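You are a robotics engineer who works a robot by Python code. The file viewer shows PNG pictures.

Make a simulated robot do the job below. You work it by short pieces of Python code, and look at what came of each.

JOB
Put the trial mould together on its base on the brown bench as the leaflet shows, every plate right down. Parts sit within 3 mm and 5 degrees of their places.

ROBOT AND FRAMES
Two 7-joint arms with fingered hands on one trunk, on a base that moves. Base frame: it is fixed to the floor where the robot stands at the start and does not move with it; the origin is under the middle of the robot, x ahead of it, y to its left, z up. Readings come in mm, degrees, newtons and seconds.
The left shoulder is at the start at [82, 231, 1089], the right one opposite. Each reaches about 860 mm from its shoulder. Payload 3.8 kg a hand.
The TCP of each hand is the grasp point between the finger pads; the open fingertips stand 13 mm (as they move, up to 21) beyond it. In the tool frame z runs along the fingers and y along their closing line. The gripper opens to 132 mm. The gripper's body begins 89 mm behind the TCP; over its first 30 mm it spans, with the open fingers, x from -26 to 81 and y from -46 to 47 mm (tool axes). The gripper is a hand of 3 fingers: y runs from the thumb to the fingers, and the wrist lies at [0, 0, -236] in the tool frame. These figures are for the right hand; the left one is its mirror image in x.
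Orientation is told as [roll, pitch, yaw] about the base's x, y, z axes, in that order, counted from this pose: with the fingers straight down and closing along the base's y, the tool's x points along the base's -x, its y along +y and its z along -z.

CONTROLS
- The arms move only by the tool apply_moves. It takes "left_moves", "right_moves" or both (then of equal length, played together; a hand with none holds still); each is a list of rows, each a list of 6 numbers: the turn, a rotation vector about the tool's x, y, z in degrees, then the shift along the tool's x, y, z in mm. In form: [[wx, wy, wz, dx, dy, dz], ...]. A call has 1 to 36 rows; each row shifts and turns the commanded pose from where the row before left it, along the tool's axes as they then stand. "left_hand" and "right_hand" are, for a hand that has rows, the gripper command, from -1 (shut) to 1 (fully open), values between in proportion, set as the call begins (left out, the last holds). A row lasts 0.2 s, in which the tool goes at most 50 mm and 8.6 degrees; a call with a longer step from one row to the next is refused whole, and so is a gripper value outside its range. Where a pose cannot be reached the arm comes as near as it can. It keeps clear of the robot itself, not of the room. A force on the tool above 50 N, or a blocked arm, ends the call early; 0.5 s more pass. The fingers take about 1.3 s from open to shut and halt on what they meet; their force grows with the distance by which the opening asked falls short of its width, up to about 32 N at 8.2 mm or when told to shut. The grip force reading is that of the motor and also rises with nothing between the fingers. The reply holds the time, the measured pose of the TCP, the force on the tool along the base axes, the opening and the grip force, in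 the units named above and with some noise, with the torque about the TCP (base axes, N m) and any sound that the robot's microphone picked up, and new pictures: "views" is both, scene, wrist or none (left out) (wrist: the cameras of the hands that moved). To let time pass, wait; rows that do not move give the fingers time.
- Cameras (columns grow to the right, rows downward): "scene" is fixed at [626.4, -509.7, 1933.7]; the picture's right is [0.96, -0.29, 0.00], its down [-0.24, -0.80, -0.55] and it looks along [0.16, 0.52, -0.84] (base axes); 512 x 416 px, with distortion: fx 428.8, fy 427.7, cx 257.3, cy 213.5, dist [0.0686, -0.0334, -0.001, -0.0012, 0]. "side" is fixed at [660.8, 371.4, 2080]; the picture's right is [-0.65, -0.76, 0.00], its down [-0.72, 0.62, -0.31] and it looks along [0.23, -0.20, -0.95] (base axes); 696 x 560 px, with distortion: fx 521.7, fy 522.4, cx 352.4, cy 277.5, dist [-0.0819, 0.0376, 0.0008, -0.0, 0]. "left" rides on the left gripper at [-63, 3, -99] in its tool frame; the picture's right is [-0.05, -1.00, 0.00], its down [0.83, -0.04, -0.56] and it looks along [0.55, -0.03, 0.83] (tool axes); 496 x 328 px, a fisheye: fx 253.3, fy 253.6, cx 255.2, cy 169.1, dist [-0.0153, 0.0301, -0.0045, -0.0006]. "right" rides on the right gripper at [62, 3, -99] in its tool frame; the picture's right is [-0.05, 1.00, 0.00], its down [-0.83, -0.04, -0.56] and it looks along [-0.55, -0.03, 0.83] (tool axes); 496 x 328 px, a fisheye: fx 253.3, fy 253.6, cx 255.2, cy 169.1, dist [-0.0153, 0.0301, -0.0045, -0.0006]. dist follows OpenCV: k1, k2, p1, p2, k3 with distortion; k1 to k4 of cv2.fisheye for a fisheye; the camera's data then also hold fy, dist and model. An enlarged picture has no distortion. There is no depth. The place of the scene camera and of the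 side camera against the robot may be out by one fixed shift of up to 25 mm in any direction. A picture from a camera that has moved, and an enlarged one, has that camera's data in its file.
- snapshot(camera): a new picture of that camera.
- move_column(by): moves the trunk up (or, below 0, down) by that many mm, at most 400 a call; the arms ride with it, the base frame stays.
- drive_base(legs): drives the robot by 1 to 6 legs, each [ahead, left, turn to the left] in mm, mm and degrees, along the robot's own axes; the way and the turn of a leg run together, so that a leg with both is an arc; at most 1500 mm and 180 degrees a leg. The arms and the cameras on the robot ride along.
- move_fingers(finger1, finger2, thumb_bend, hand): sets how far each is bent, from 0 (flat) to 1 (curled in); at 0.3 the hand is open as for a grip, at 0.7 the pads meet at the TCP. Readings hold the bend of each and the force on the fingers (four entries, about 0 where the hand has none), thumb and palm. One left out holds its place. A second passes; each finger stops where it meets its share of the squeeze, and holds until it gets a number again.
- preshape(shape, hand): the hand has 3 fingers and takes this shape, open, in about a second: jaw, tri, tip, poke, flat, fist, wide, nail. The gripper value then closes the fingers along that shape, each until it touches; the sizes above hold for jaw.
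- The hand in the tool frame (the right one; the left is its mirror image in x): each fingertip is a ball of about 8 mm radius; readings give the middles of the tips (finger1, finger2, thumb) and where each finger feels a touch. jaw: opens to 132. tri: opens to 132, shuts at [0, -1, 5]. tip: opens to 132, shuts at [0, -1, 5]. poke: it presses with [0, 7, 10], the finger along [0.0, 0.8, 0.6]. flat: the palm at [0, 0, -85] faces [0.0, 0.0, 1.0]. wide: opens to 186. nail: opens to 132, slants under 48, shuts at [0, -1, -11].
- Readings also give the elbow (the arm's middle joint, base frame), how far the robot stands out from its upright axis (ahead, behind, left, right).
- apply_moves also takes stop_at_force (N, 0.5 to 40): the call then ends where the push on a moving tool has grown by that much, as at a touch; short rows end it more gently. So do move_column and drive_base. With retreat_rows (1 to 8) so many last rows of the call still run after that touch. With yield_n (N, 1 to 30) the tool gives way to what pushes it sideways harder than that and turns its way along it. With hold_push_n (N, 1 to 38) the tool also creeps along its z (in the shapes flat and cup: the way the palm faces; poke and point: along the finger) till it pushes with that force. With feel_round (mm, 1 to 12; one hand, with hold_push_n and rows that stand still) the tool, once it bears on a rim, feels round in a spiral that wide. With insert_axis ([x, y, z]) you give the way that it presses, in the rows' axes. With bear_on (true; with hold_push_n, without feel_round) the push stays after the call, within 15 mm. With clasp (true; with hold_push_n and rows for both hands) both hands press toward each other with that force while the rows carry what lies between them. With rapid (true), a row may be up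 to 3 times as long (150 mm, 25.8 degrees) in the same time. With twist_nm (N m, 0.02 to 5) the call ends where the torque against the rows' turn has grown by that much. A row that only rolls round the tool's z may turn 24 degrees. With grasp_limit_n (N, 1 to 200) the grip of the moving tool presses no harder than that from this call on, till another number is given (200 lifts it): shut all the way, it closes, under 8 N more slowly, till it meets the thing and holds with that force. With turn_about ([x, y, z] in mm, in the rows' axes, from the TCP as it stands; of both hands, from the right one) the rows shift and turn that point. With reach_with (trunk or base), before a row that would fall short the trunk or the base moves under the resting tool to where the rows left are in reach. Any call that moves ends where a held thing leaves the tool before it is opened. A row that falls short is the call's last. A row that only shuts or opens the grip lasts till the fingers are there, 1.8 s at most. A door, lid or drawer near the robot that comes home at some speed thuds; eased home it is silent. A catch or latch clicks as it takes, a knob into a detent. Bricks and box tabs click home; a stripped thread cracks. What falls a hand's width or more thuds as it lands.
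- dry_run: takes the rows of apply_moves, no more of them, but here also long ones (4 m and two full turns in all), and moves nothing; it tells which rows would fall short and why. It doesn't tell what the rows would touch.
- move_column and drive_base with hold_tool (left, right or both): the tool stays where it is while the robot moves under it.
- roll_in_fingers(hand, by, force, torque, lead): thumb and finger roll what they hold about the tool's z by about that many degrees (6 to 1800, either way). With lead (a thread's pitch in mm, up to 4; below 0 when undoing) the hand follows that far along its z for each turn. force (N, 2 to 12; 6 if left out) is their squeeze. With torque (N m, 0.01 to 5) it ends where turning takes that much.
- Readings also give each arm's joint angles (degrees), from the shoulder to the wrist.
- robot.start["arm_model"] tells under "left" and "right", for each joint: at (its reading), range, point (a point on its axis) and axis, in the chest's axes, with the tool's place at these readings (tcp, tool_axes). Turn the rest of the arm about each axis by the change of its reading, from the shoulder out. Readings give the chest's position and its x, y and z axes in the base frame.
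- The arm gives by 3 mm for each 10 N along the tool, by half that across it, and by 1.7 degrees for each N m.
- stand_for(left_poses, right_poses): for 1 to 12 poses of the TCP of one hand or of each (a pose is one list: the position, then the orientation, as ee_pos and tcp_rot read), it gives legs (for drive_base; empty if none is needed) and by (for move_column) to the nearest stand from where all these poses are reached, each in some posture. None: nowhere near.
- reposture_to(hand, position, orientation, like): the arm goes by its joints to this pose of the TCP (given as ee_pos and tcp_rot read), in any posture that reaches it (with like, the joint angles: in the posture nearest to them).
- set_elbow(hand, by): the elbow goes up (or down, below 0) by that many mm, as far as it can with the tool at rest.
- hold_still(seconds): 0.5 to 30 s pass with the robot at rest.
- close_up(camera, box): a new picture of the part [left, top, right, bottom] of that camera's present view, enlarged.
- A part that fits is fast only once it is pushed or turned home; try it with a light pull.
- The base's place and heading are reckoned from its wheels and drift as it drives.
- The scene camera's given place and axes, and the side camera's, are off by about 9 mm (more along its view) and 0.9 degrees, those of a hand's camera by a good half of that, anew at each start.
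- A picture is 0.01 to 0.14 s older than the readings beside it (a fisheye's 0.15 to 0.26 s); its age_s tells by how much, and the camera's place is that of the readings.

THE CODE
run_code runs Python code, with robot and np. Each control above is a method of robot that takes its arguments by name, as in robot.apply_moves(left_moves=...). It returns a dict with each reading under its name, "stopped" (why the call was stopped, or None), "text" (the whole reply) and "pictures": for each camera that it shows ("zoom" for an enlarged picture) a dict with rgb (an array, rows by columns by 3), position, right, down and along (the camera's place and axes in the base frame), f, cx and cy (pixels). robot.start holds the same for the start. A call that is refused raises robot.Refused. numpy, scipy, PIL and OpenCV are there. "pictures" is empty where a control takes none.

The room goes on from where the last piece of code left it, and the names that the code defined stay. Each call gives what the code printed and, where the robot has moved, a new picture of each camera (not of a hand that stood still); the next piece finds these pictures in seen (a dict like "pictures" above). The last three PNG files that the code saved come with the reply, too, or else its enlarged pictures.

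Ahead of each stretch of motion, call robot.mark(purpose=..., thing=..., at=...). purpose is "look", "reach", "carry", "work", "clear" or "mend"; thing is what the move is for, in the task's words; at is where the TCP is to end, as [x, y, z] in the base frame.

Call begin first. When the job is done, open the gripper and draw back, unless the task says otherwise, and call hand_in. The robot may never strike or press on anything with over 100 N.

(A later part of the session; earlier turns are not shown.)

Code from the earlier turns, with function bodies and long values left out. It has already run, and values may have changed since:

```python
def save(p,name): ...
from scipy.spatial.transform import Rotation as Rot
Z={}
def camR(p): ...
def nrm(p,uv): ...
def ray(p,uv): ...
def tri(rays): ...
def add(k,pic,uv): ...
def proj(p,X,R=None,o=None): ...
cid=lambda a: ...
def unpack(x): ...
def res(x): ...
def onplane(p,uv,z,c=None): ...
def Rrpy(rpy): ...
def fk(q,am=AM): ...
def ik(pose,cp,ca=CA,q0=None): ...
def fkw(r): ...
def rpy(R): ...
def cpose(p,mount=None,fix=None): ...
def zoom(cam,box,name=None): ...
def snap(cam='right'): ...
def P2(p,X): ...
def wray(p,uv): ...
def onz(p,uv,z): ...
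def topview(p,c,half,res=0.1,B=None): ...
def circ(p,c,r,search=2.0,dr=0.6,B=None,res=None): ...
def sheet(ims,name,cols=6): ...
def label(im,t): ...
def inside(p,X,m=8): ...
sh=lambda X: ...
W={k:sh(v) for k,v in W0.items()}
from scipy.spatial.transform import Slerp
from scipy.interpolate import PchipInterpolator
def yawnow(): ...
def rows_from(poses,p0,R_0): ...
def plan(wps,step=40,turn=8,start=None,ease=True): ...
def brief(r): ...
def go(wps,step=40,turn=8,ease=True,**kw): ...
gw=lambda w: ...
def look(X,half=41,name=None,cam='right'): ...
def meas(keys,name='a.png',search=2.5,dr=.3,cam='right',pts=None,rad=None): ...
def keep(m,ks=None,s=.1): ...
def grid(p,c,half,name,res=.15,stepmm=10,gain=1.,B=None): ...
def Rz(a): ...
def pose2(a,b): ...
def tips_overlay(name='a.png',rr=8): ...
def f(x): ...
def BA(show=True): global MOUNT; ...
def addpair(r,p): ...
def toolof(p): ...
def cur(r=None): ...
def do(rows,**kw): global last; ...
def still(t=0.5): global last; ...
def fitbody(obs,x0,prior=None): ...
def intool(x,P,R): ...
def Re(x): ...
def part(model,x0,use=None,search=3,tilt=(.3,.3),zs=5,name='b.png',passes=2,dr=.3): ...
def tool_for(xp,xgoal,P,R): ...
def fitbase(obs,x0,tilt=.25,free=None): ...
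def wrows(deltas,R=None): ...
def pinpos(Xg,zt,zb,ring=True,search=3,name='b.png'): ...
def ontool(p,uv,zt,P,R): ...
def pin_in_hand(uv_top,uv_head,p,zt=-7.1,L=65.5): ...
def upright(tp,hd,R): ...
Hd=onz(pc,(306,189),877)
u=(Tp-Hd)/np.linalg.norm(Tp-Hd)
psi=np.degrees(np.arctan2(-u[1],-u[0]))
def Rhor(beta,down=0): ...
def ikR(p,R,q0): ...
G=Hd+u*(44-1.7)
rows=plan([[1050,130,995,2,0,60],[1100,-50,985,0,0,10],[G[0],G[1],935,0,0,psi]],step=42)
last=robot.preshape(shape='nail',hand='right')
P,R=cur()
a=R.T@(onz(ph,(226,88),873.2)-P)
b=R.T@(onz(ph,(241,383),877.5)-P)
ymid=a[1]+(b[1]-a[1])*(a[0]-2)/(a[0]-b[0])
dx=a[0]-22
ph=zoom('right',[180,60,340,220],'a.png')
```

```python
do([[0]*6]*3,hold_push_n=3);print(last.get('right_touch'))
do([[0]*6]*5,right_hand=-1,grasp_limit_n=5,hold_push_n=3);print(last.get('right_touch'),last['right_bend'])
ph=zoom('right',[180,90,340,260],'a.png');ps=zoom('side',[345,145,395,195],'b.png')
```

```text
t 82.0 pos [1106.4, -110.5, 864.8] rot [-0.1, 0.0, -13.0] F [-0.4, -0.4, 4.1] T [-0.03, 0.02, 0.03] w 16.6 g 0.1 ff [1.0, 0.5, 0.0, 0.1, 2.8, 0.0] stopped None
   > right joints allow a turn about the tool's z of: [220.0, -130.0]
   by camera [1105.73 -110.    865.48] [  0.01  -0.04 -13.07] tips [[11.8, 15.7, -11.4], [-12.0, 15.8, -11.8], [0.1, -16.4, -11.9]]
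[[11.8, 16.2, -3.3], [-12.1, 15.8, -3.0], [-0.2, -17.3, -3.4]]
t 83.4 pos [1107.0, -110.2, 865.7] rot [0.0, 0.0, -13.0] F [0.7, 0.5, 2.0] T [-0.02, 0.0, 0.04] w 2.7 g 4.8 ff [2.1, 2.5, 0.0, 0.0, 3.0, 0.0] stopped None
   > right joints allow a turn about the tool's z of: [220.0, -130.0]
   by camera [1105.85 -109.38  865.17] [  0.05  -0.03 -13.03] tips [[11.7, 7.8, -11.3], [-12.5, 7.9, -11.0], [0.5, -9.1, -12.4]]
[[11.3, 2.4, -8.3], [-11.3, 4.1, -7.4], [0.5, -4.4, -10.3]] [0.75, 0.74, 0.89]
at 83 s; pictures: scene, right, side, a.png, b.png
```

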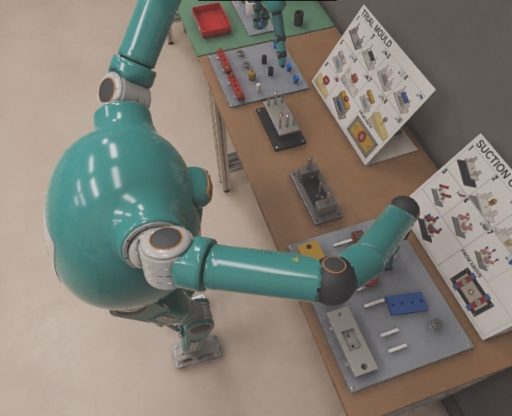

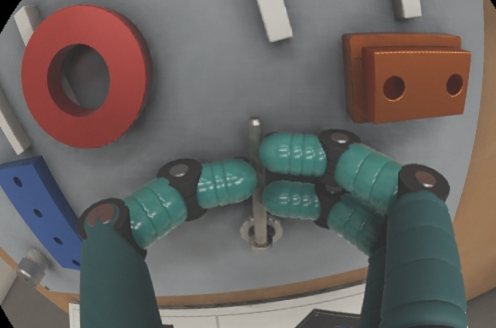

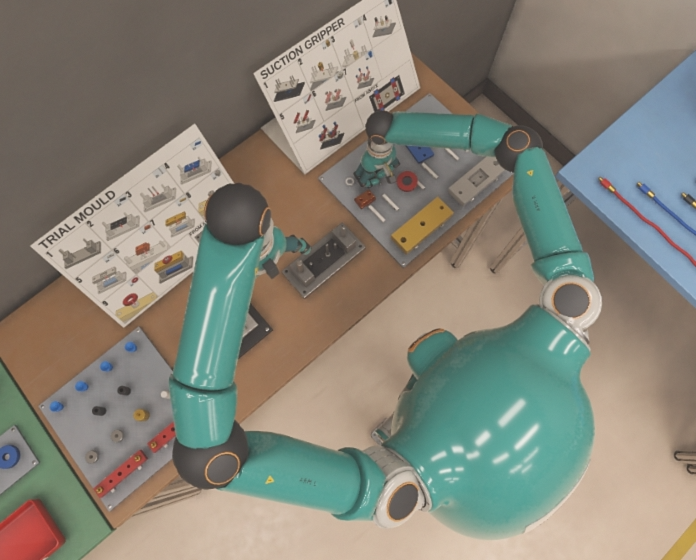

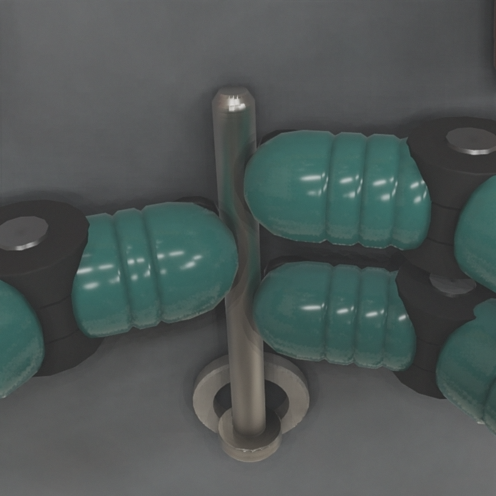

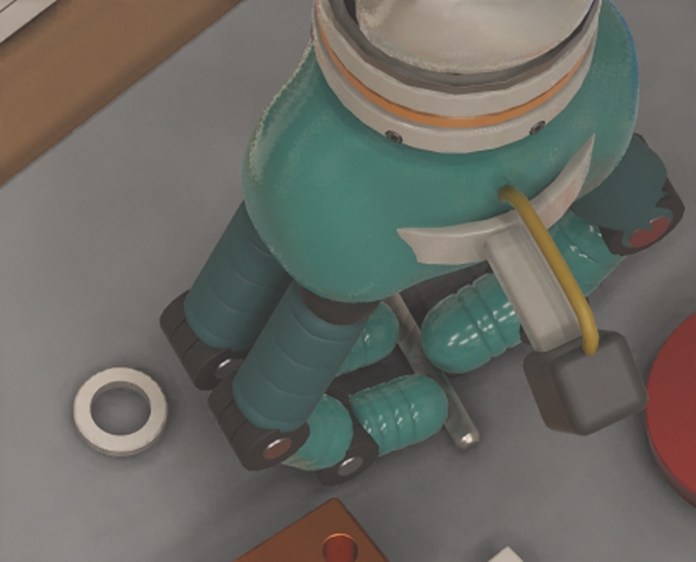

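```python
do([[0,0,0,0,0,-4],[0,0,0,0,0,-6],[0,0,0,0,0,-8]]+[[0]*6]*3);print(last.get('right_touch'),last['right_bend'])
ph=zoom('right',[180,90,340,260],'a.png');ps=zoom('side',[345,145,395,195],'b.png')
```

```text
t 84.7 pos [1104.7, -111.0, 880.8] rot [-0.1, 0.0, -13.0] F [0.0, 0.3, 0.4] T [-0.02, 0.01, -0.04] w 2.1 g 5.4 ff [1.4, 1.1, 0.0, 0.0, 2.3, 0.0] stopped None
   > right joints allow a turn about the tool's z of: [220.0, -130.0]
   by camera [1104.72 -109.79  881.01] [ -0.08   0.03 -12.95] tips [[11.9, 6.6, -12.4], [-11.5, 8.6, -12.0], [0.5, -9.1, -12.4]]
[[11.7, 2.5, -6.0], [-13.1, 1.6, -5.6], [2.4, -4.1, -4.8]] [0.75, 0.75, 0.89]
at 85 s; pictures: scene, right, side, a.png, b.png
```

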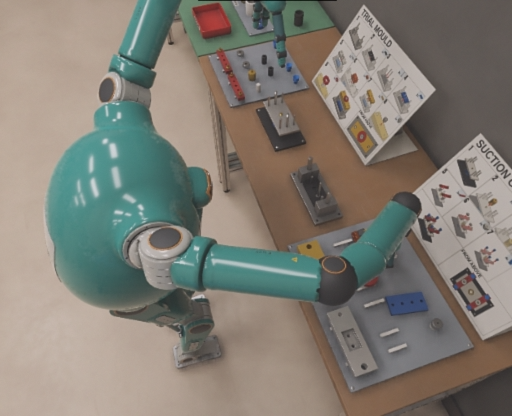

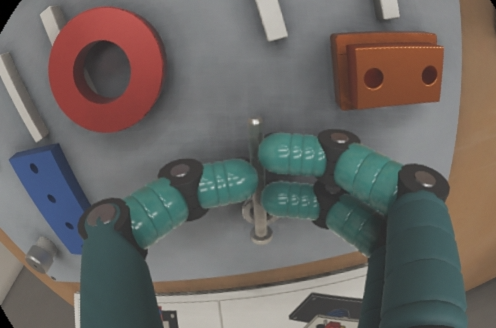

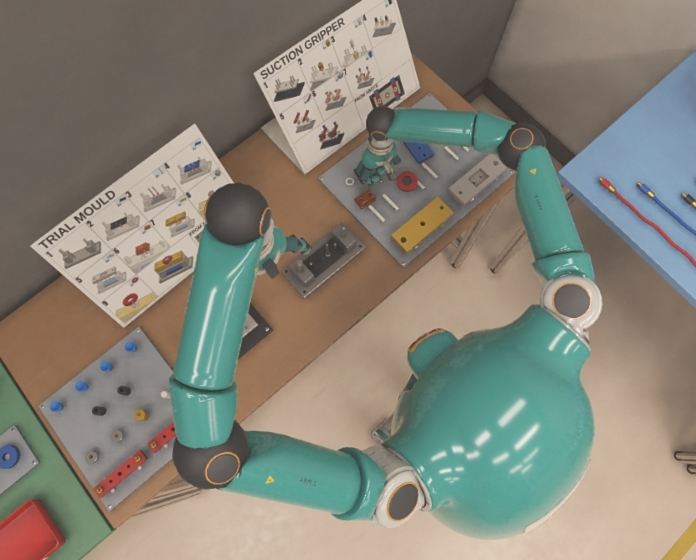

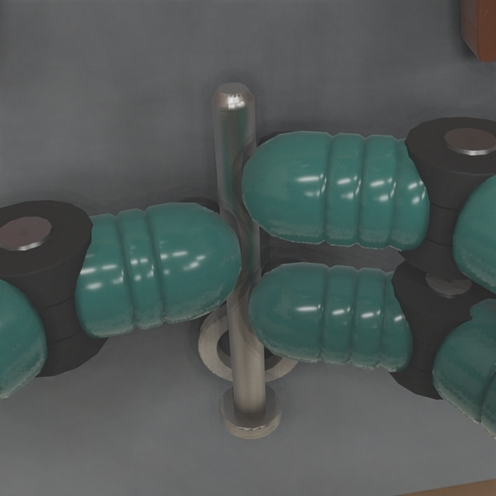

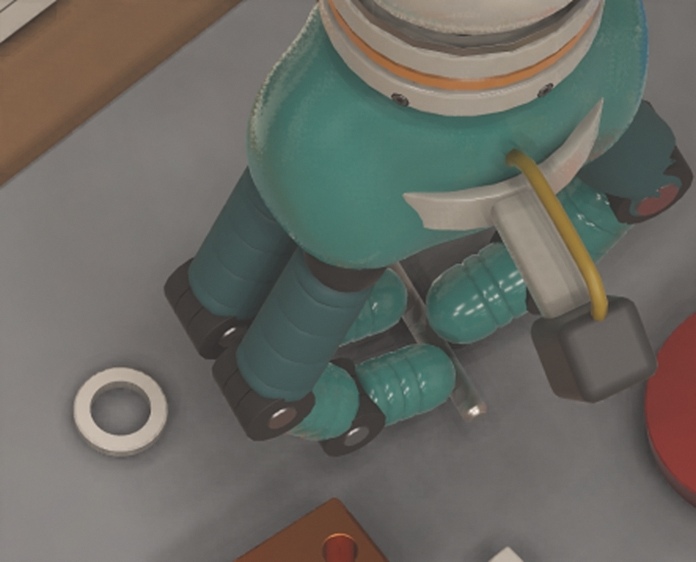

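```python
P,R=cur()
for uh,us in (((234,97),(476,412)),):
    X,e=tri([wray(ph,uh),wray(ps,us)]);print('tip',R.T@(X-P),e)
for zt in (-9,-7,-5):
    a=ontool(ph,(234,97),zt,P,R);o,d=wray(ph,(251,405));o=R.T@(o-P);d=R.T@d
    ts=np.linspace(80,200,2401);Q=o+ts[:,None]*d;i=np.argmin(abs(np.linalg.norm(Q-a,axis=1)-65.1)+1e3*(Q[:,0]>0));print(zt,a,Q[i])
h1,_=tri([wray(Z['s_b'],(538,451)),wray(Z['c_c'],(289,314)),wray(Z['r1a'],(133,30))]);h2,_=tri([wray(Z['s_b'],(497,486)),wray(Z['c_c'],(277,288)),wray(Z['r1a'],(179,28))]);print(h1,h2,_,W['g_big'],W['g_small'])
print([onz(Z['s_b'],u,W['g_big'][2]) for u in ((459,466),(535,401),(588,451),(513,515))])
print([onz(Z['s_b'],u,W['g_big'][2]) for u in ((349,521),(604,313),(695,394))])
def plan2(keys,step=40,turn=8,start=None):
    """keys: [(p,R)] -> rows"""
    p0,R_0=start or cur();Ps=np.array([p0]+[np.array(k[0],float) for k in keys]);Rs=Rot.from_matrix([R_0]+[k[1] for k in keys])
    ang=lambda r:np.degrees((r[:-1].inv()*r[1:]).magnitude())
    t=np.r_[0,np.cumsum(np.maximum(np.maximum(np.linalg.norm(np.diff(Ps,axis=0),axis=1)/step,ang(Rs)/turn),1e-3))]
    fp=PchipInterpolator(t,Ps);fr=Slerp(t,Rs);tt=np.linspace(0,t[-1],600);tt[-1]=t[-1]
    u=np.r_[0,np.cumsum(np.maximum(np.linalg.norm(np.diff(fp(tt),axis=0),axis=1)/step,ang(fr(tt))/turn))]
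    n=max(1,int(np.ceil(u[-1])));w=np.r_[.5,np.ones(n-1),.5] if n>=3 else np.ones(n)
    ts=np.clip(np.interp(np.cumsum(w)/w.sum()*u[-1],u,tt),0,t[-1])
    return rows_from(list(zip(fp(ts),fr(ts).as_matrix())),p0,R_0)
for beta in (10,20,30):
    Rh=Rhor(beta)
    keys=[([1100,-125,925],Rrpy([0,0,-20])),([1060,-200,955],Rrpy([0,0,-80])),([1020,-250,970],Rhor(beta,70)@Rz(-25)),([975,-280,975],Rhor(beta,40)),([936,-299,965],Rh)]
    rows=plan2(keys);print(beta,len(rows),robot.dry_run(right_moves=rows+[[0,0,0,-30,0,0]])['text'])
```

```text
tip [ 23.25  -1.13 -10.49] [np.float64(0.6696916769263466), np.float64(0.6696916769264735)]
-9 [23.34 -1.18 -9.  ] [-41.74  -0.75  -7.03]
-7 [22.47 -1.22 -7.  ] [-42.61  -0.76  -6.28]
-5 [21.61 -1.27 -5.  ] [-43.47  -0.77  -5.52]
[ 929.39 -315.5   889.59] [ 929.09 -289.67  888.97] [np.float64(0.24384768674729237), np.float64(0.6429648277783336), np.float64(0.8858199547414684)] [ 930.05 -368.36  899.45] [ 927.92 -236.59  899.44]
[array([ 944.37, -277.84,  899.45]), array([ 945.77, -326.5 ,  899.45]), array([ 912.73, -326.97,  899.45]), array([ 911.65, -279.25,  899.45])]
[array([ 956.2 , -221.81,  899.45]), array([ 957.58, -381.83,  899.45]), array([ 902.09, -383.85,  899.45])]
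10 29 every row is in reach
right fingertips at the last pose, as now bent (base frame): [[927.0, -308.0, 948.0], [927.0, -309.0, 924.0], [923.0, -292.0, 936.0]]
20 27 every row is in reach
right fingertips at the last pose, as now bent (base frame): [[928.0, -310.0, 948.0], [929.0, -311.0, 924.0], [922.0, -294.0, 936.0]]
30 26 every row is in reach
right fingertips at the last pose, as now bent (base frame): [[931.0, -311.0, 948.0], [931.0, -312.0, 924.0], [921.0, -297.0, 936.0]]
at 85 s; pictures: scene, side
```

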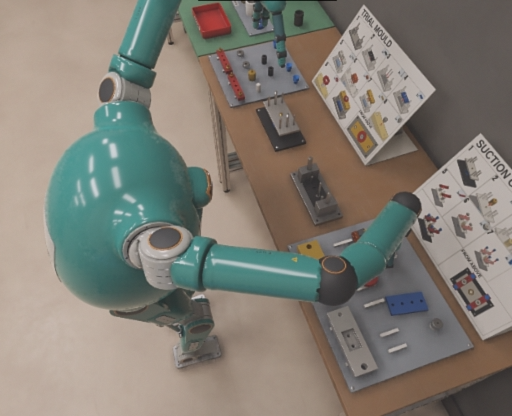

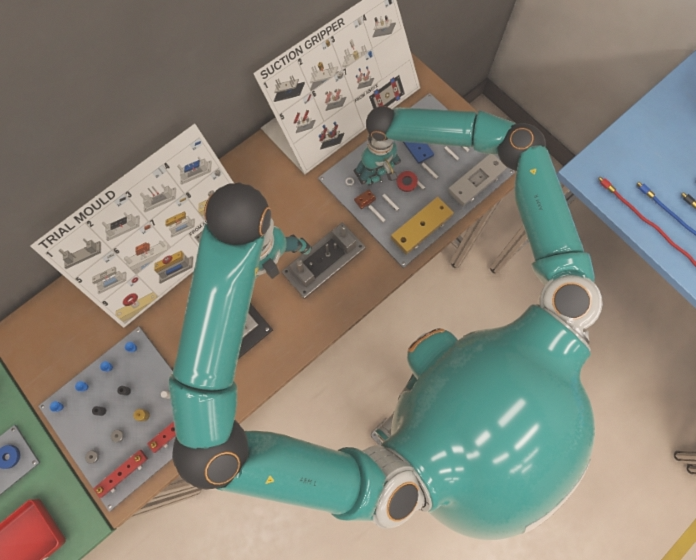

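```python
s0=dict(robot.start['pictures']['right']);s0['cam']='right';s1=dict(robot.start['pictures']['side']);s1['cam']='side'
X,e=tri([wray(s0,(161,241)),wray(s1,(557,173))]);print('blue bench corner',X,e)
beta=15;Rh=Rhor(beta);PK=np.array([928.9,-302.5,889.3]);tipT=np.array([22.7,-1.2,-7.5]);botT=np.array([-46,-.75,-6.5])
T=PK+[0,0,24]-Rh@botT;print(T)
keys=[([1100,-125,925],Rrpy([0,0,-20])),([1060,-200,955],Rrpy([0,0,-80])),([1020,-250,970],Rhor(beta,70)@Rz(-25)),([975,-280,972],Rhor(beta,40)),(T,Rh)]
rows=plan2(keys,step=30,turn=7);print(len(rows),robot.dry_run(right_moves=rows)['text'])
if X[1]<-470:
    robot.mark(purpose='mend',thing='second ejector pin',at=list(T-[0,0,24]))
    do(rows+[[0]*6]*3);print(last.get('right_touch'),last['right_joint angles'],last['right_elbow'])
    ph=zoom('right',[170,80,350,280],'a.png');ps=zoom('side',[440,145,520,215],'b.png');pc=zoom('scene',[310,300,390,380],'c.png')
```

```text
blue bench corner [ 811.93 -509.76  854.06] [np.float64(4.106231002067559), np.float64(4.1062310020677)]
[ 935.37 -301.54  959.3 ]
32 every row is in reach
right fingertips at the last pose, as now bent (base frame): [[927.0, -311.0, 972.0], [927.0, -312.0, 948.0], [921.0, -295.0, 960.0]]
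t 93.0 pos [937.0, -300.0, 961.0] rot [109.6, 89.7, -55.3] F [-0.1, 0.1, 0.3] T [0.03, -0.01, 0.0] w 0.2 g 5.1 ff [2.3, 0.7, 0.0, 0.0, 3.4, 0.1] stopped None
   > right joints allow a turn about the tool's z of: [190.0, -200.0]
   by camera [ 936.33 -301.54  960.12] [120.94  89.91 -44.16] tips [[11.3, 7.1, -11.3], [-11.5, 8.6, -12.0], [-0.1, -9.3, -11.5]]
[[9.2, 2.2, -5.1], [-11.9, 2.2, -4.3], [4.2, -4.7, -3.8]] [-14.6, 32.3, 32.3, 119.4, 108.7, -28.6, 27.9] [421.6, -289.3, 914.4]
at 93 s; pictures: scene, right, side, a.png, b.png, c.png
```

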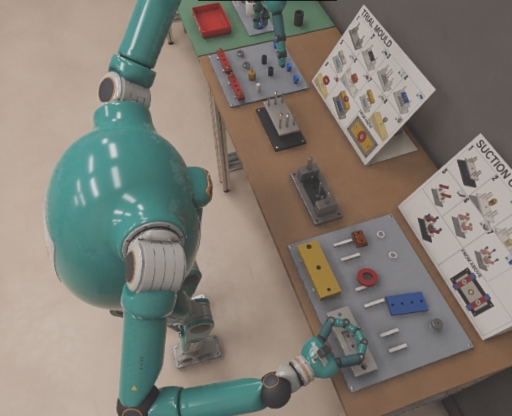

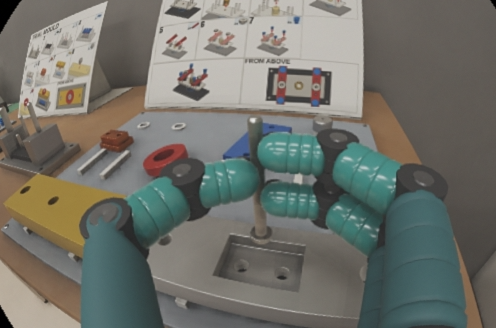

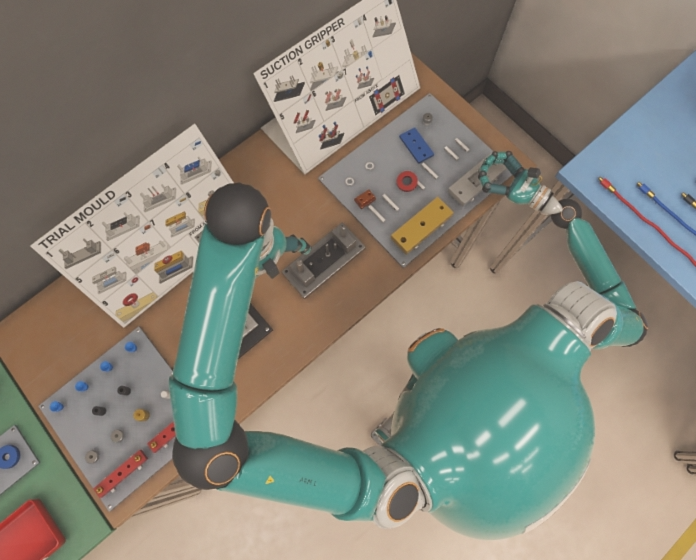

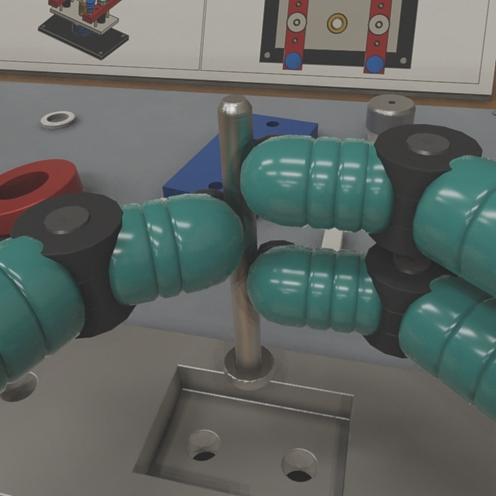

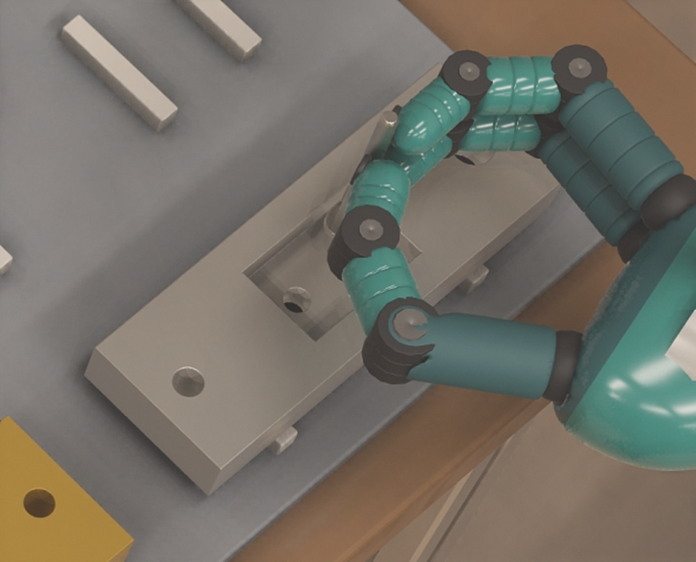

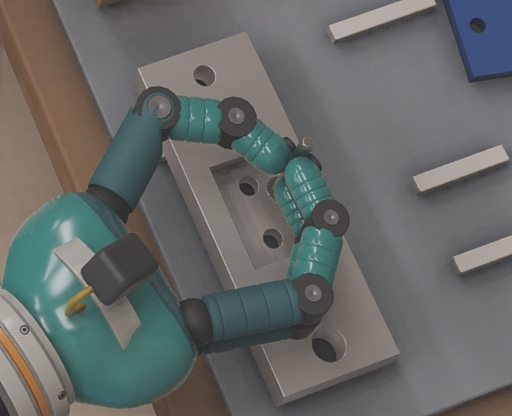

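```python
Xp=PK+[0,0,60]
def lookf(cam,X,half,name):
    s=snap(cam);uv=P2(s,X);return zoom(cam,[uv[0]-half*1.24,uv[1]-half,uv[0]+half*1.24,uv[1]+half],name)
ps=lookf('side',Xp,14,'b.png');pc=lookf('scene',Xp,12,'c.png')
for p in (ps,pc,ph): print(P2(p,PK+[0,0,24+3.5]),P2(p,PK+[0,0,24+68.7]),P2(p,PK))
```

```text
[304.87 391.18] [403.49 190.6 ] [266.   470.22]
[219.48 288.3 ] [304.36 153.62] [186.35 340.89]
[248.62 368.54] [237.31 112.25] [251.72 438.67]
at 93 s; pictures: b.png, c.png
```

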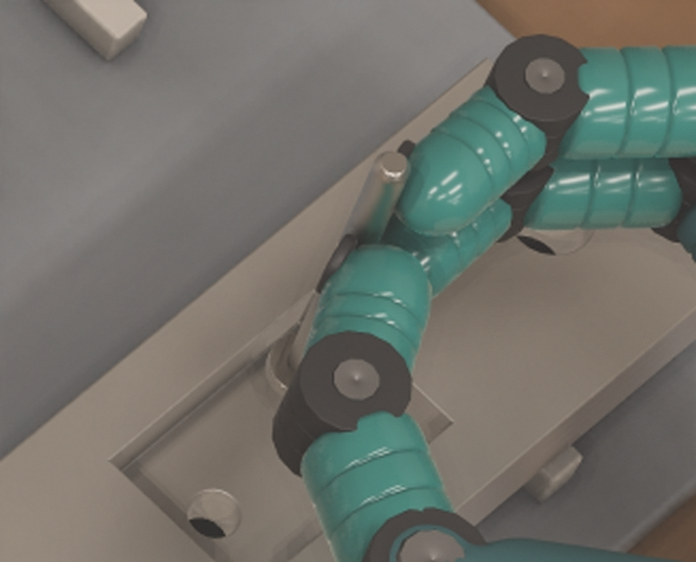

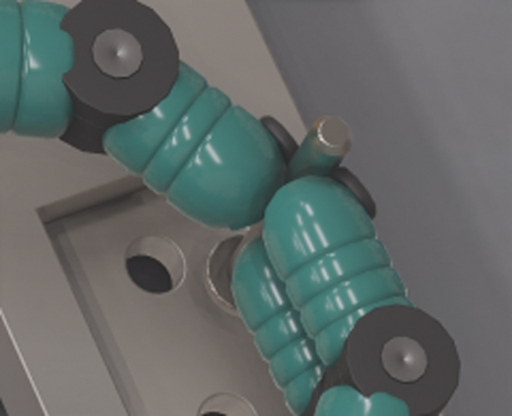

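```python
Xt,e=tri([wray(ps,(394,165)),wray(pc,(332,134))]);Xh,e2=tri([wray(ps,(299,366)),wray(pc,(245,268))]);print(Xt,Xh,e,e2)
d=PK-(Xh-[0,0,3.5]);print(d)
P,R=cur()
do(wrows([[d[0]*.5,d[1]*.5,-6],[d[0]*.5,d[1]*.5,-7],[0,0,d[2]+13+5],[0,0,-2],[0,0,-1.5],[0,0,-1.5],[0,0,-.7]],R)+[[0]*6]*3,stop_at_force=1.8);print(last.get('right_touch'),last.get('right_mean force'))
ph=zoom('right',[170,80,350,280],'a.png');ps=lookf('side',PK+[0,0,35],14,'b.png');pc=lookf('scene',PK+[0,0,35],12,'c.png')
for p in (ps,pc,ph): print(P2(p,PK+[0,0,3.5]),P2(p,PK+[0,0,68.7]))
```

```text
[ 932.3  -302.09  986.22] [ 931.92 -302.04  922.21] [np.float64(0.2003904614288824), np.float64(0.20039046142920847)] [np.float64(0.2932594875898876), np.float64(0.2932594875897242)]
[ -3.02  -0.46 -29.41]
t 95.6 pos [932.7, -301.2, 931.8] rot [97.3, 89.8, -67.5] F [0.8, 0.6, -0.6] T [-0.01, 0.02, 0.01] w 0.0 g 4.9 ff [2.8, 0.6, 0.1, 0.0, 3.3, 0.1] stopped None
   > right joints allow a turn about the tool's z of: [190.0, -200.0]
   by camera [ 931.29 -301.15  930.49] [ 81.07  89.86 -83.86] tips [[11.3, 7.1, -11.3], [-12.6, 7.3, -10.9], [-0.1, -9.3, -11.5]]
[[9.1, 2.0, -4.4], [-12.7, 2.2, -4.1], [2.4, -3.7, -3.8]] [0.03, -0.24, -0.51]
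[309.87 383.73] [405.07 190.11]
[221.88 271.62] [303.42 142.23]
[254.44 336.57] [245.82  70.36]
at 96 s; pictures: scene, right, side, a.png, b.png, c.png
```

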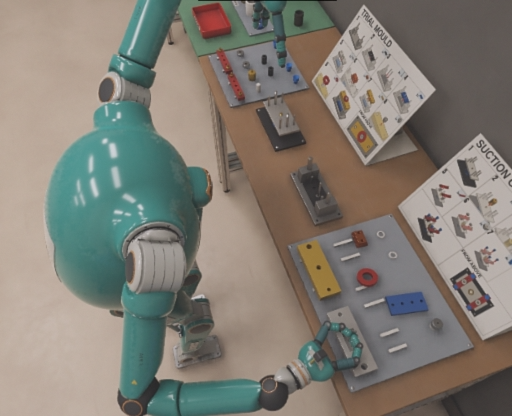

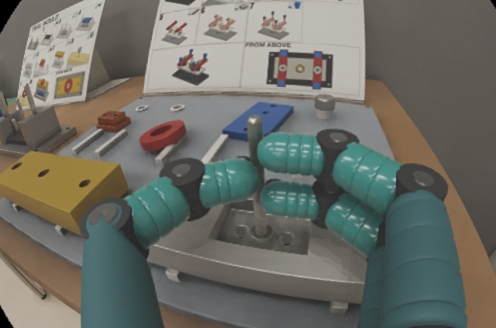

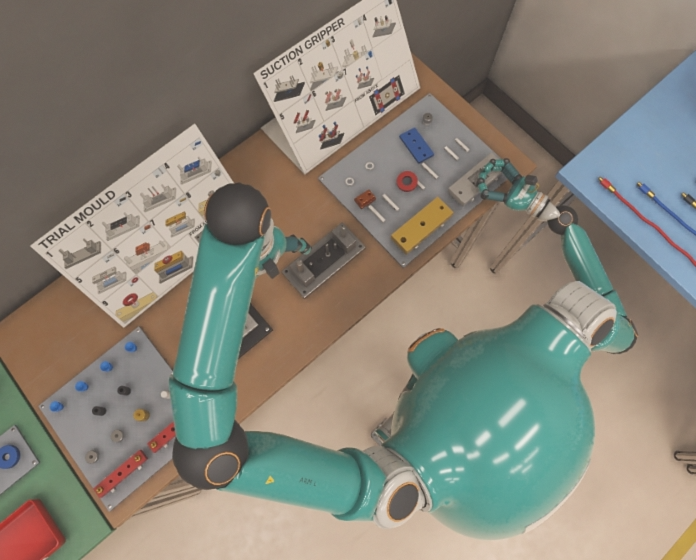

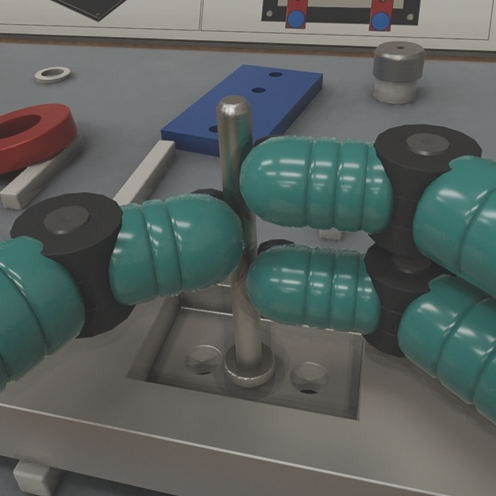

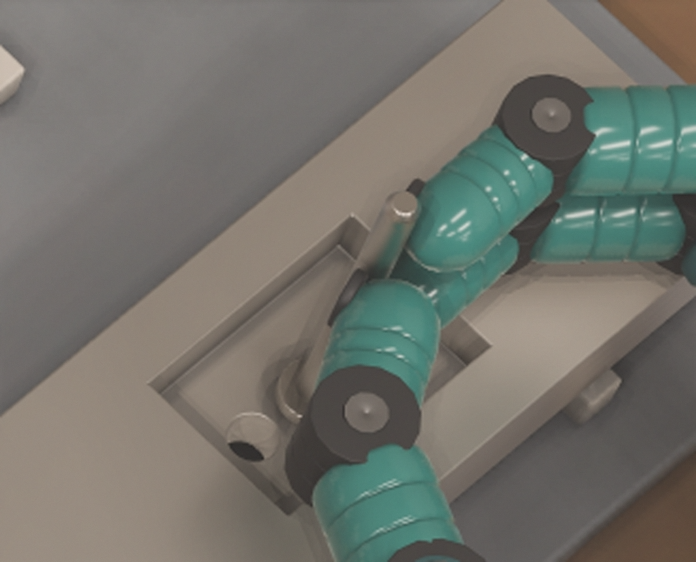

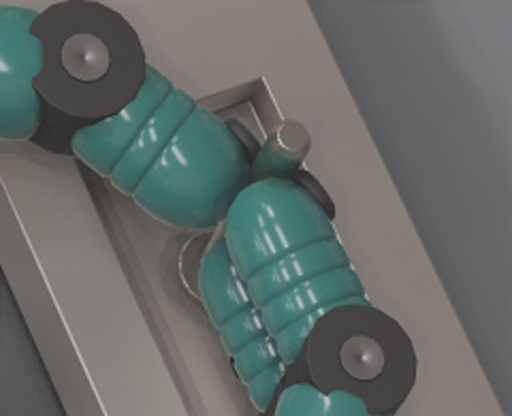

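```python
Xt,e=tri([wray(ps,(403,203)),wray(pc,(291,136))]);print(Xt,e)
do(wrows([[0,0,-1],[0,0,-1]],R)+[[0]*6]*4,stop_at_force=1.8);print(last.get('right_touch'),last.get('right_mean force'))
ph=zoom('right',[170,80,350,280],'a.png');ps=lookf('side',PK+[0,0,35],14,'b.png');pc=lookf('scene',PK+[0,0,35],12,'c.png')
```

```text
[ 927.67 -300.96  957.39] [np.float64(0.08279412863437263), np.float64(0.08279412863422829)]
t 96.8 pos [933.0, -300.9, 930.6] rot [84.3, 89.9, -80.6] F [0.0, -0.2, 0.3] T [0.03, 0.0, 0.0] w 0.0 g 5.1 ff [2.4, 0.9, 0.0, 0.0, 3.6, 0.1] stopped stopped in row 3 (right hand): the force on the tool changed by as much as was asked; the commanded pose now lies on the row's line, as far along as the tool got
   > right joints allow a turn about the tool's z of: [190.0, -200.0]
   > stopped in row 3 (right hand): the force on the tool changed by as much as was asked; the commanded pose now lies on the row's line, as far along as the tool got
   by camera [ 932.86 -302.54  931.86] [ 68.9   89.88 -96.04] tips [[11.3, 7.1, -11.3], [-11.6, 7.4, -11.4], [-0.1, -9.3, -11.5]]
[[9.2, 2.0, -3.5], [-13.6, 1.6, -3.6], [1.1, -3.0, -3.9]] None
at 97 s; pictures: scene, right, side, a.png, b.png, c.png
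```

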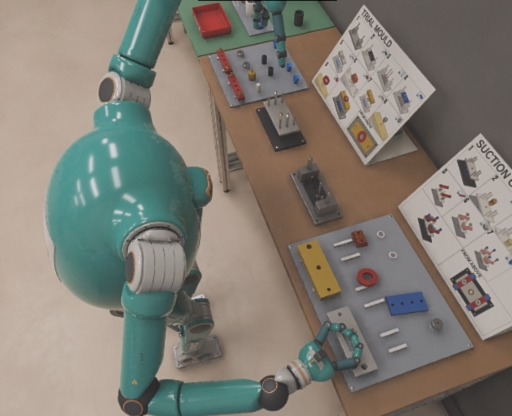

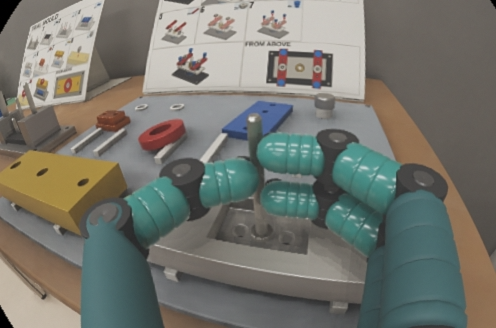

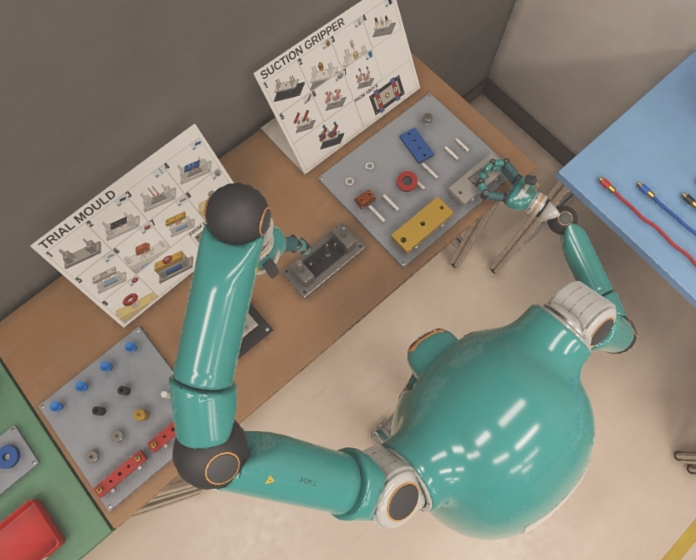

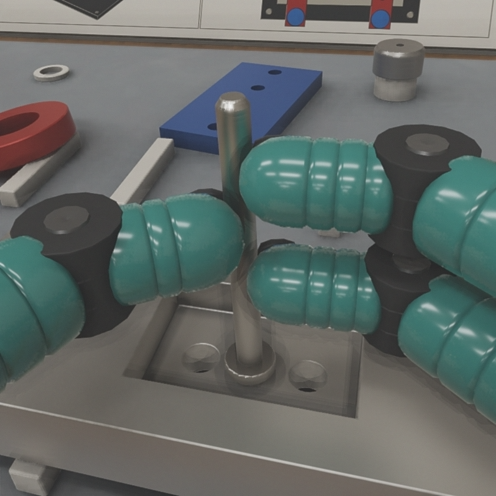

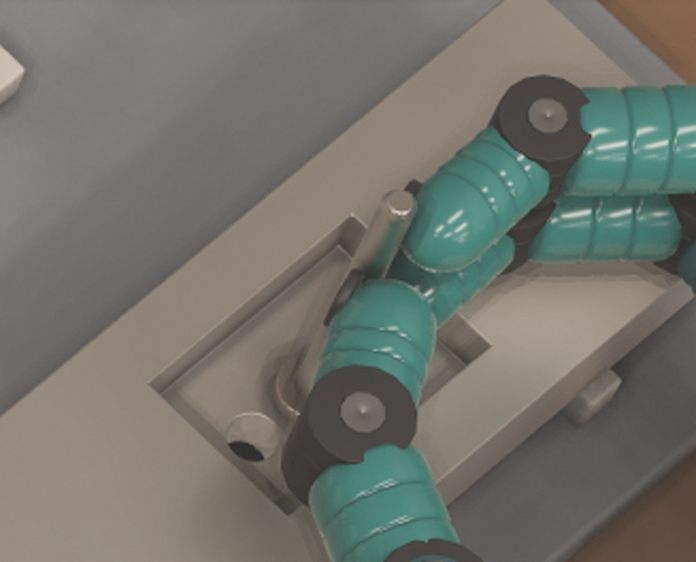

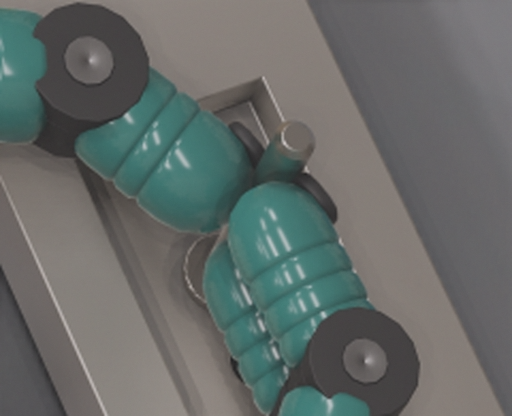

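```python
do([[0]*6]*4,right_hand=gw(18))
ph=zoom('right',[170,80,350,280],'a.png');ps=lookf('side',PK+[0,0,35],14,'b.png');pc=lookf('scene',PK+[0,0,35],12,'c.png')
```

```text
t 98.6 pos [933.0, -300.9, 930.8] rot [94.7, 89.9, -70.3] F [-0.2, 0.5, 0.3] T [0.0, 0.01, 0.0] w 16.8 g 0.1 ff [0.1, 0.0, 0.0, 0.0, 0.0, 0.0] stopped None
   > right joints allow a turn about the tool's z of: [190.0, -200.0]
   by camera [ 932.9  -302.54  932.12] [ 85.17  89.89 -79.77] tips [[11.9, 17.0, -11.7], [-11.9, 17.1, -10.8], [0.7, -18.0, -12.3]]
at 99 s; pictures: scene, right, side, a.png, b.png, c.png
```

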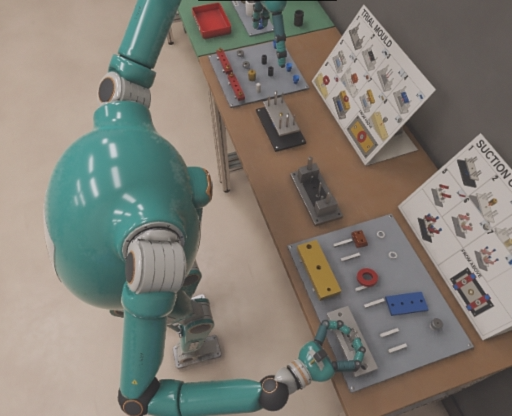

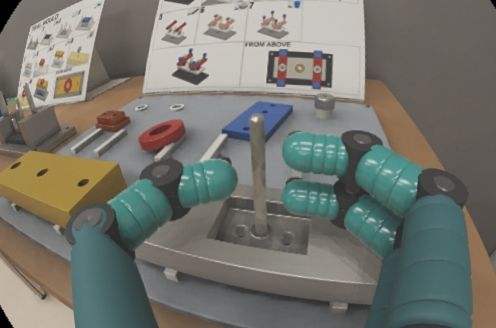

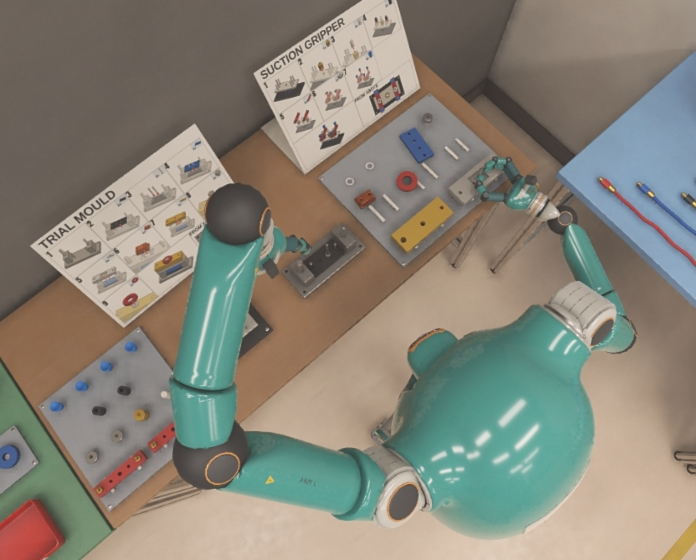

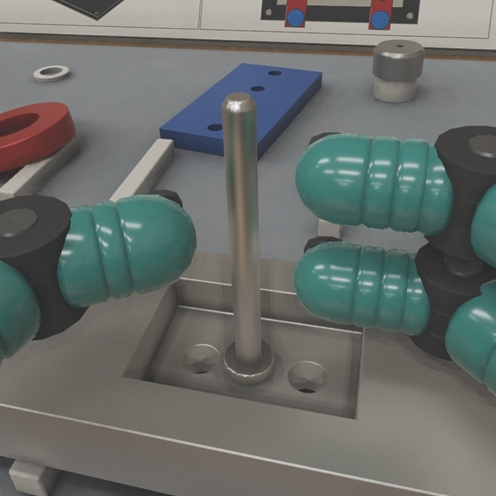

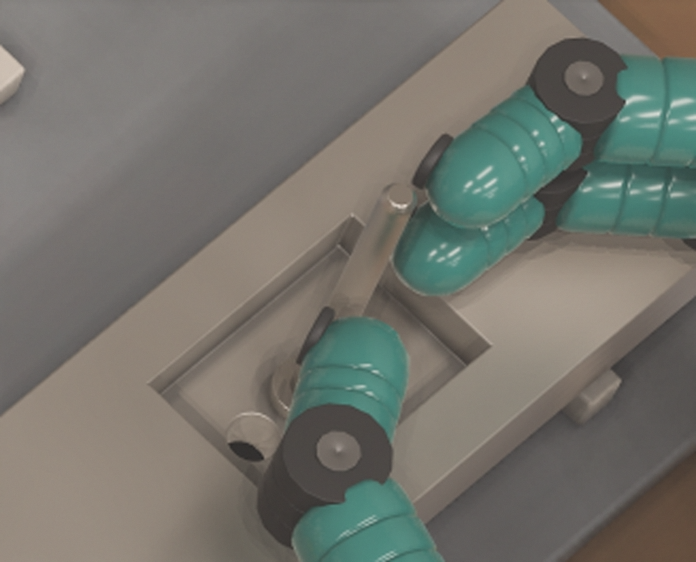

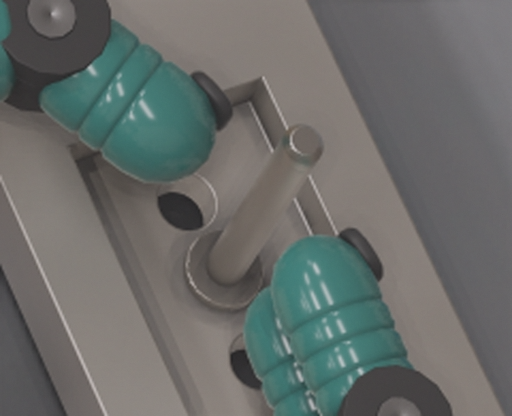

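```python
PIN,e=tri([wray(ps,(399,196)),wray(pc,(303,143))]);print(PIN,e)
P,R=cur();zt=R[:,2]
keys=[(P-zt*18+[0,0,8],R),(P-zt*22+[0,0,60],R),([945,-295,1010],Rhor(beta,40)),([965,-290,1015],Rhor(beta,70)@Rz(-25)),([945,-298,1010],Rrpy([0,0,-80])),(np.r_[PIN[:2],1000]+[3,-4,0],Rrpy([0,0,-45]))]
rows=plan2(keys,step=30,turn=8);print(len(rows),robot.dry_run(right_moves=rows)['text'])
```

```text
[ 929.33 -302.15  956.06] [np.float64(0.07753076168453718), np.float64(0.07753076168468807)]
26 every row is in reach
right fingertips at the last pose, as now bent (base frame): [[936.0, -284.0, 1009.0], [953.0, -301.0, 1009.0], [920.0, -318.0, 1010.0]]
at 99 s; pictures: scene, side
```

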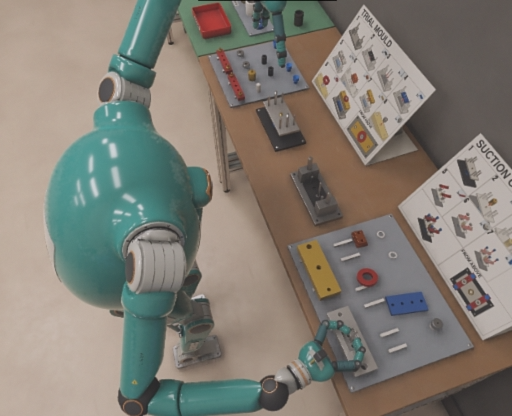

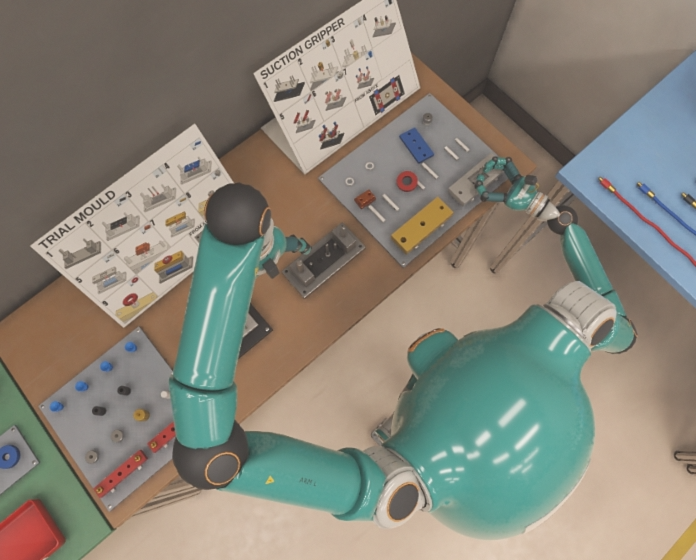

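```python
do(rows);print(last['right_joint angles'],last['right_elbow'])
robot.mark(purpose='reach',thing='second ejector pin',at=[PIN[0]+4,PIN[1]-4,949])
last=robot.preshape(shape='tri',hand='right')
P,R=cur();Rt=Rrpy([0,0,-45]);T=np.r_[PIN[:2],956.5]-Rt@[6.3,0,24];print(P,T)
do(plan2([(T,Rt)],step=5)+[[0]*6]*3,right_hand=gw(12),grasp_limit_n=20);print(last['right_bend'])
ph=zoom('right',[190,70,330,210],'a.png')
```

```text
t 104.2 pos [933.3, -304.4, 998.4] rot [0.1, -0.1, -44.8] F [0.6, -0.2, -1.2] T [0.0, 0.03, 0.02] w 16.8 g 0.1 ff [0.0, 0.0, 0.0, 0.1, 0.0, 0.0] stopped None
   > right joints allow a turn about the tool's z of: [200.0, -140.0]
   by camera [ 932.57 -303.93  998.98] [  0.11  -0.05 -44.98] tips [[11.9, 17.0, -11.7], [-11.9, 17.1, -10.8], [0.7, -18.0, -12.3]]
[-39.6, 119.7, 50.3, 97.2, 112.4, -78.8, -25.3] [645.8, -380.3, 1278.7]
[ 932.72 -303.68  999.09] [ 933.78 -306.61  980.5 ]
t 107.2 pos [934.8, -308.0, 979.6] rot [0.0, -0.2, -45.0] F [0.8, -0.6, -0.5] T [-0.01, -0.03, -0.01] w 16.4 g 0.0 ff [0.0, 0.0, 0.0, 0.0, 0.0, 0.0] stopped None
   > right joints allow a turn about the tool's z of: [200.0, -140.0]
   by camera [ 933.88 -306.68  980.41] [  0.17  -0.08 -45.11] tips [[11.9, 14.5, 5.1], [-12.1, 14.8, 5.6], [-0.3, -21.2, 5.0]]
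[0.66, 0.65, 0.64]
at 107 s; pictures: scene, right, side, a.png
```

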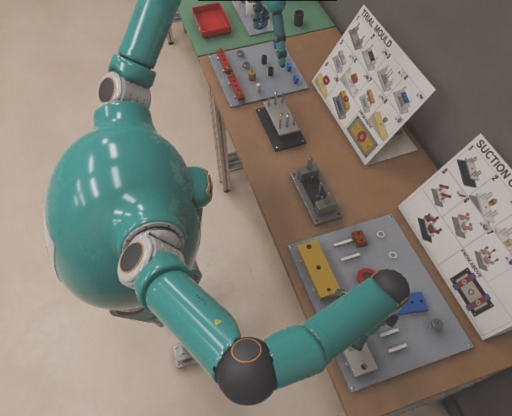

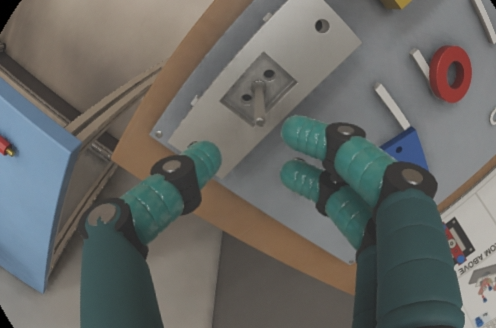

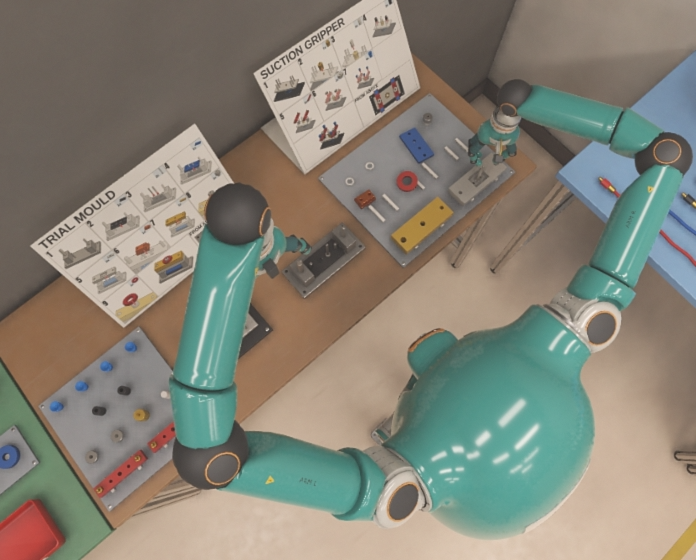

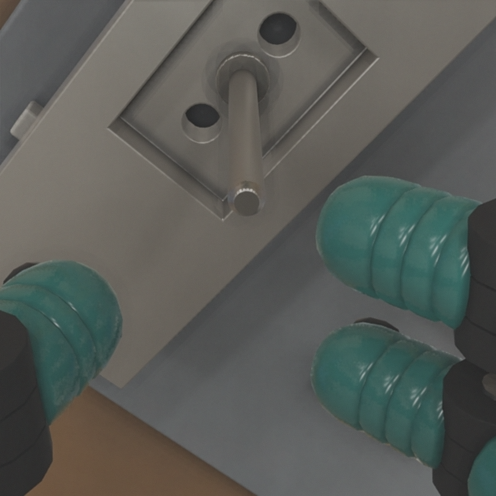

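```python
print(last['right_joint angles'],last['right_elbow'])
rows=plan([[950,-280,1010,0,0,-40],[1040,-80,1010,0,0,20],[1075,130,997,0,0,70],[1023,153,980,3,0,70],[1023,153,944,3,0,70]],step=35)
print(len(rows),robot.dry_run(right_moves=rows)['text'])
```

```text
[-41.5, 120.4, 48.8, 97.2, 112.2, -75.4, -25.7] [649.7, -377.4, 1279.9]
20 right hand would fall short: row 9, 10, 11, 12, 13, 14, 15, 16, 17, 18, 19 (row 9: joint 1, 2 at its end (1 is at the shoulder); short by 29.0 mm and 8.0 degrees; another posture of the arm reaches the last pose; with reach_with the robot looks for a place from which the rows are in reach)
right fingertips at the last pose, as now bent (base frame): [[1002.0, 146.0, 938.0], [1010.0, 169.0, 937.0], [1039.0, 145.0, 936.0]]
at 107 s; pictures: scene, side
```

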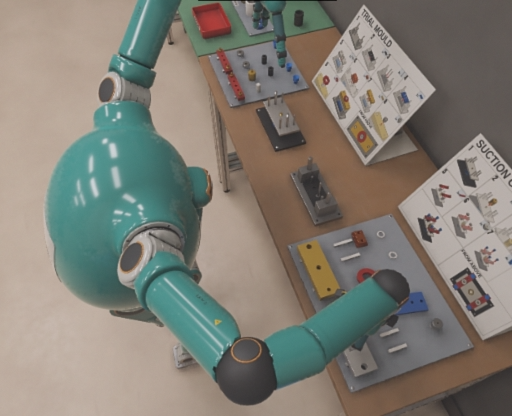

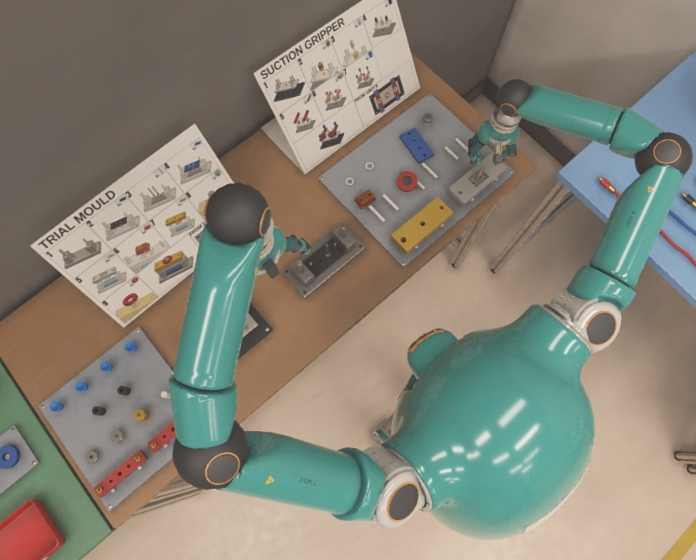

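```python
CA=np.array(last['chest axes']).T;CP=np.array(last['chest position'])
tgt=[935,-307,1035,0,0,-45]
q,e,m_=ik(tgt,CP,CA,[130,100,-120,100,110,-80,-25]);print(q,e,m_,CA@fk(q)[2][3]+CP)
robot.mark(purpose='mend',thing='second ejector pin',at=tgt[:3])
do([[0,0,0,0,0,-25],[0,0,0,0,0,-30]])
last=robot.reposture_to(hand='right',position=tgt[:3],orientation=tgt[3:],like=[float(v) for v in q]);brief(last);print(last['right_joint angles'],last['right_elbow'])
rows=plan([[935,-307,950,0,0,-45],[950,-280,1010,0,0,-40],[1040,-80,1010,0,0,20],[1075,130,997,0,0,70],[1023,153,980,3,0,70],[1023,153,944,3,0,70]],step=35)
print(len(rows),robot.dry_run(right_moves=rows)['text'])
```

```text
[ 134.54  102.62 -117.18  102.02  108.36  -86.32  -23.87] 0.0001373732538495875 28.6752296634441 [ 647.29 -388.09 1281.1 ]
t 108.1 pos [932.1, -309.2, 1035.0] rot [0.1, -0.2, -45.0] F [0.5, 0.4, 0.7] T [0.01, 0.04, 0.01] w 11.9 g 0.0 ff [0.0, 0.0, 0.1, 0.1, 0.0, 0.0] stopped None
   > right joints allow a turn about the tool's z of: [200.0, -140.0]
   by camera [ 932.89 -307.67 1035.85] [  0.18  -0.12 -45.18] tips [[11.3, 13.4, 4.2], [-11.2, 13.3, 5.5], [0.8, -13.8, 2.5]]
t 114.4 pos [934.0, -306.4, 1034.7] rot [-0.2, 0.0, -44.9] F [-0.2, 0.4, 0.1] T [-0.01, -0.03, 0.01] w 11.9 g 0.0 ff [0.2, 0.0, 0.0, 0.0, 0.1, 0.0] stopped None
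[124.9, 102.7, -107.3, 102.1, 107.8, -87.3, -23.5] [648.8, -389.4, 1279.1]
23 every row is in reach
right fingertips at the last pose, as now bent (base frame): [[1009.0, 146.0, 939.0], [1017.0, 169.0, 939.0], [1040.0, 148.0, 939.0]]
at 114 s; pictures: scene, right, side
```

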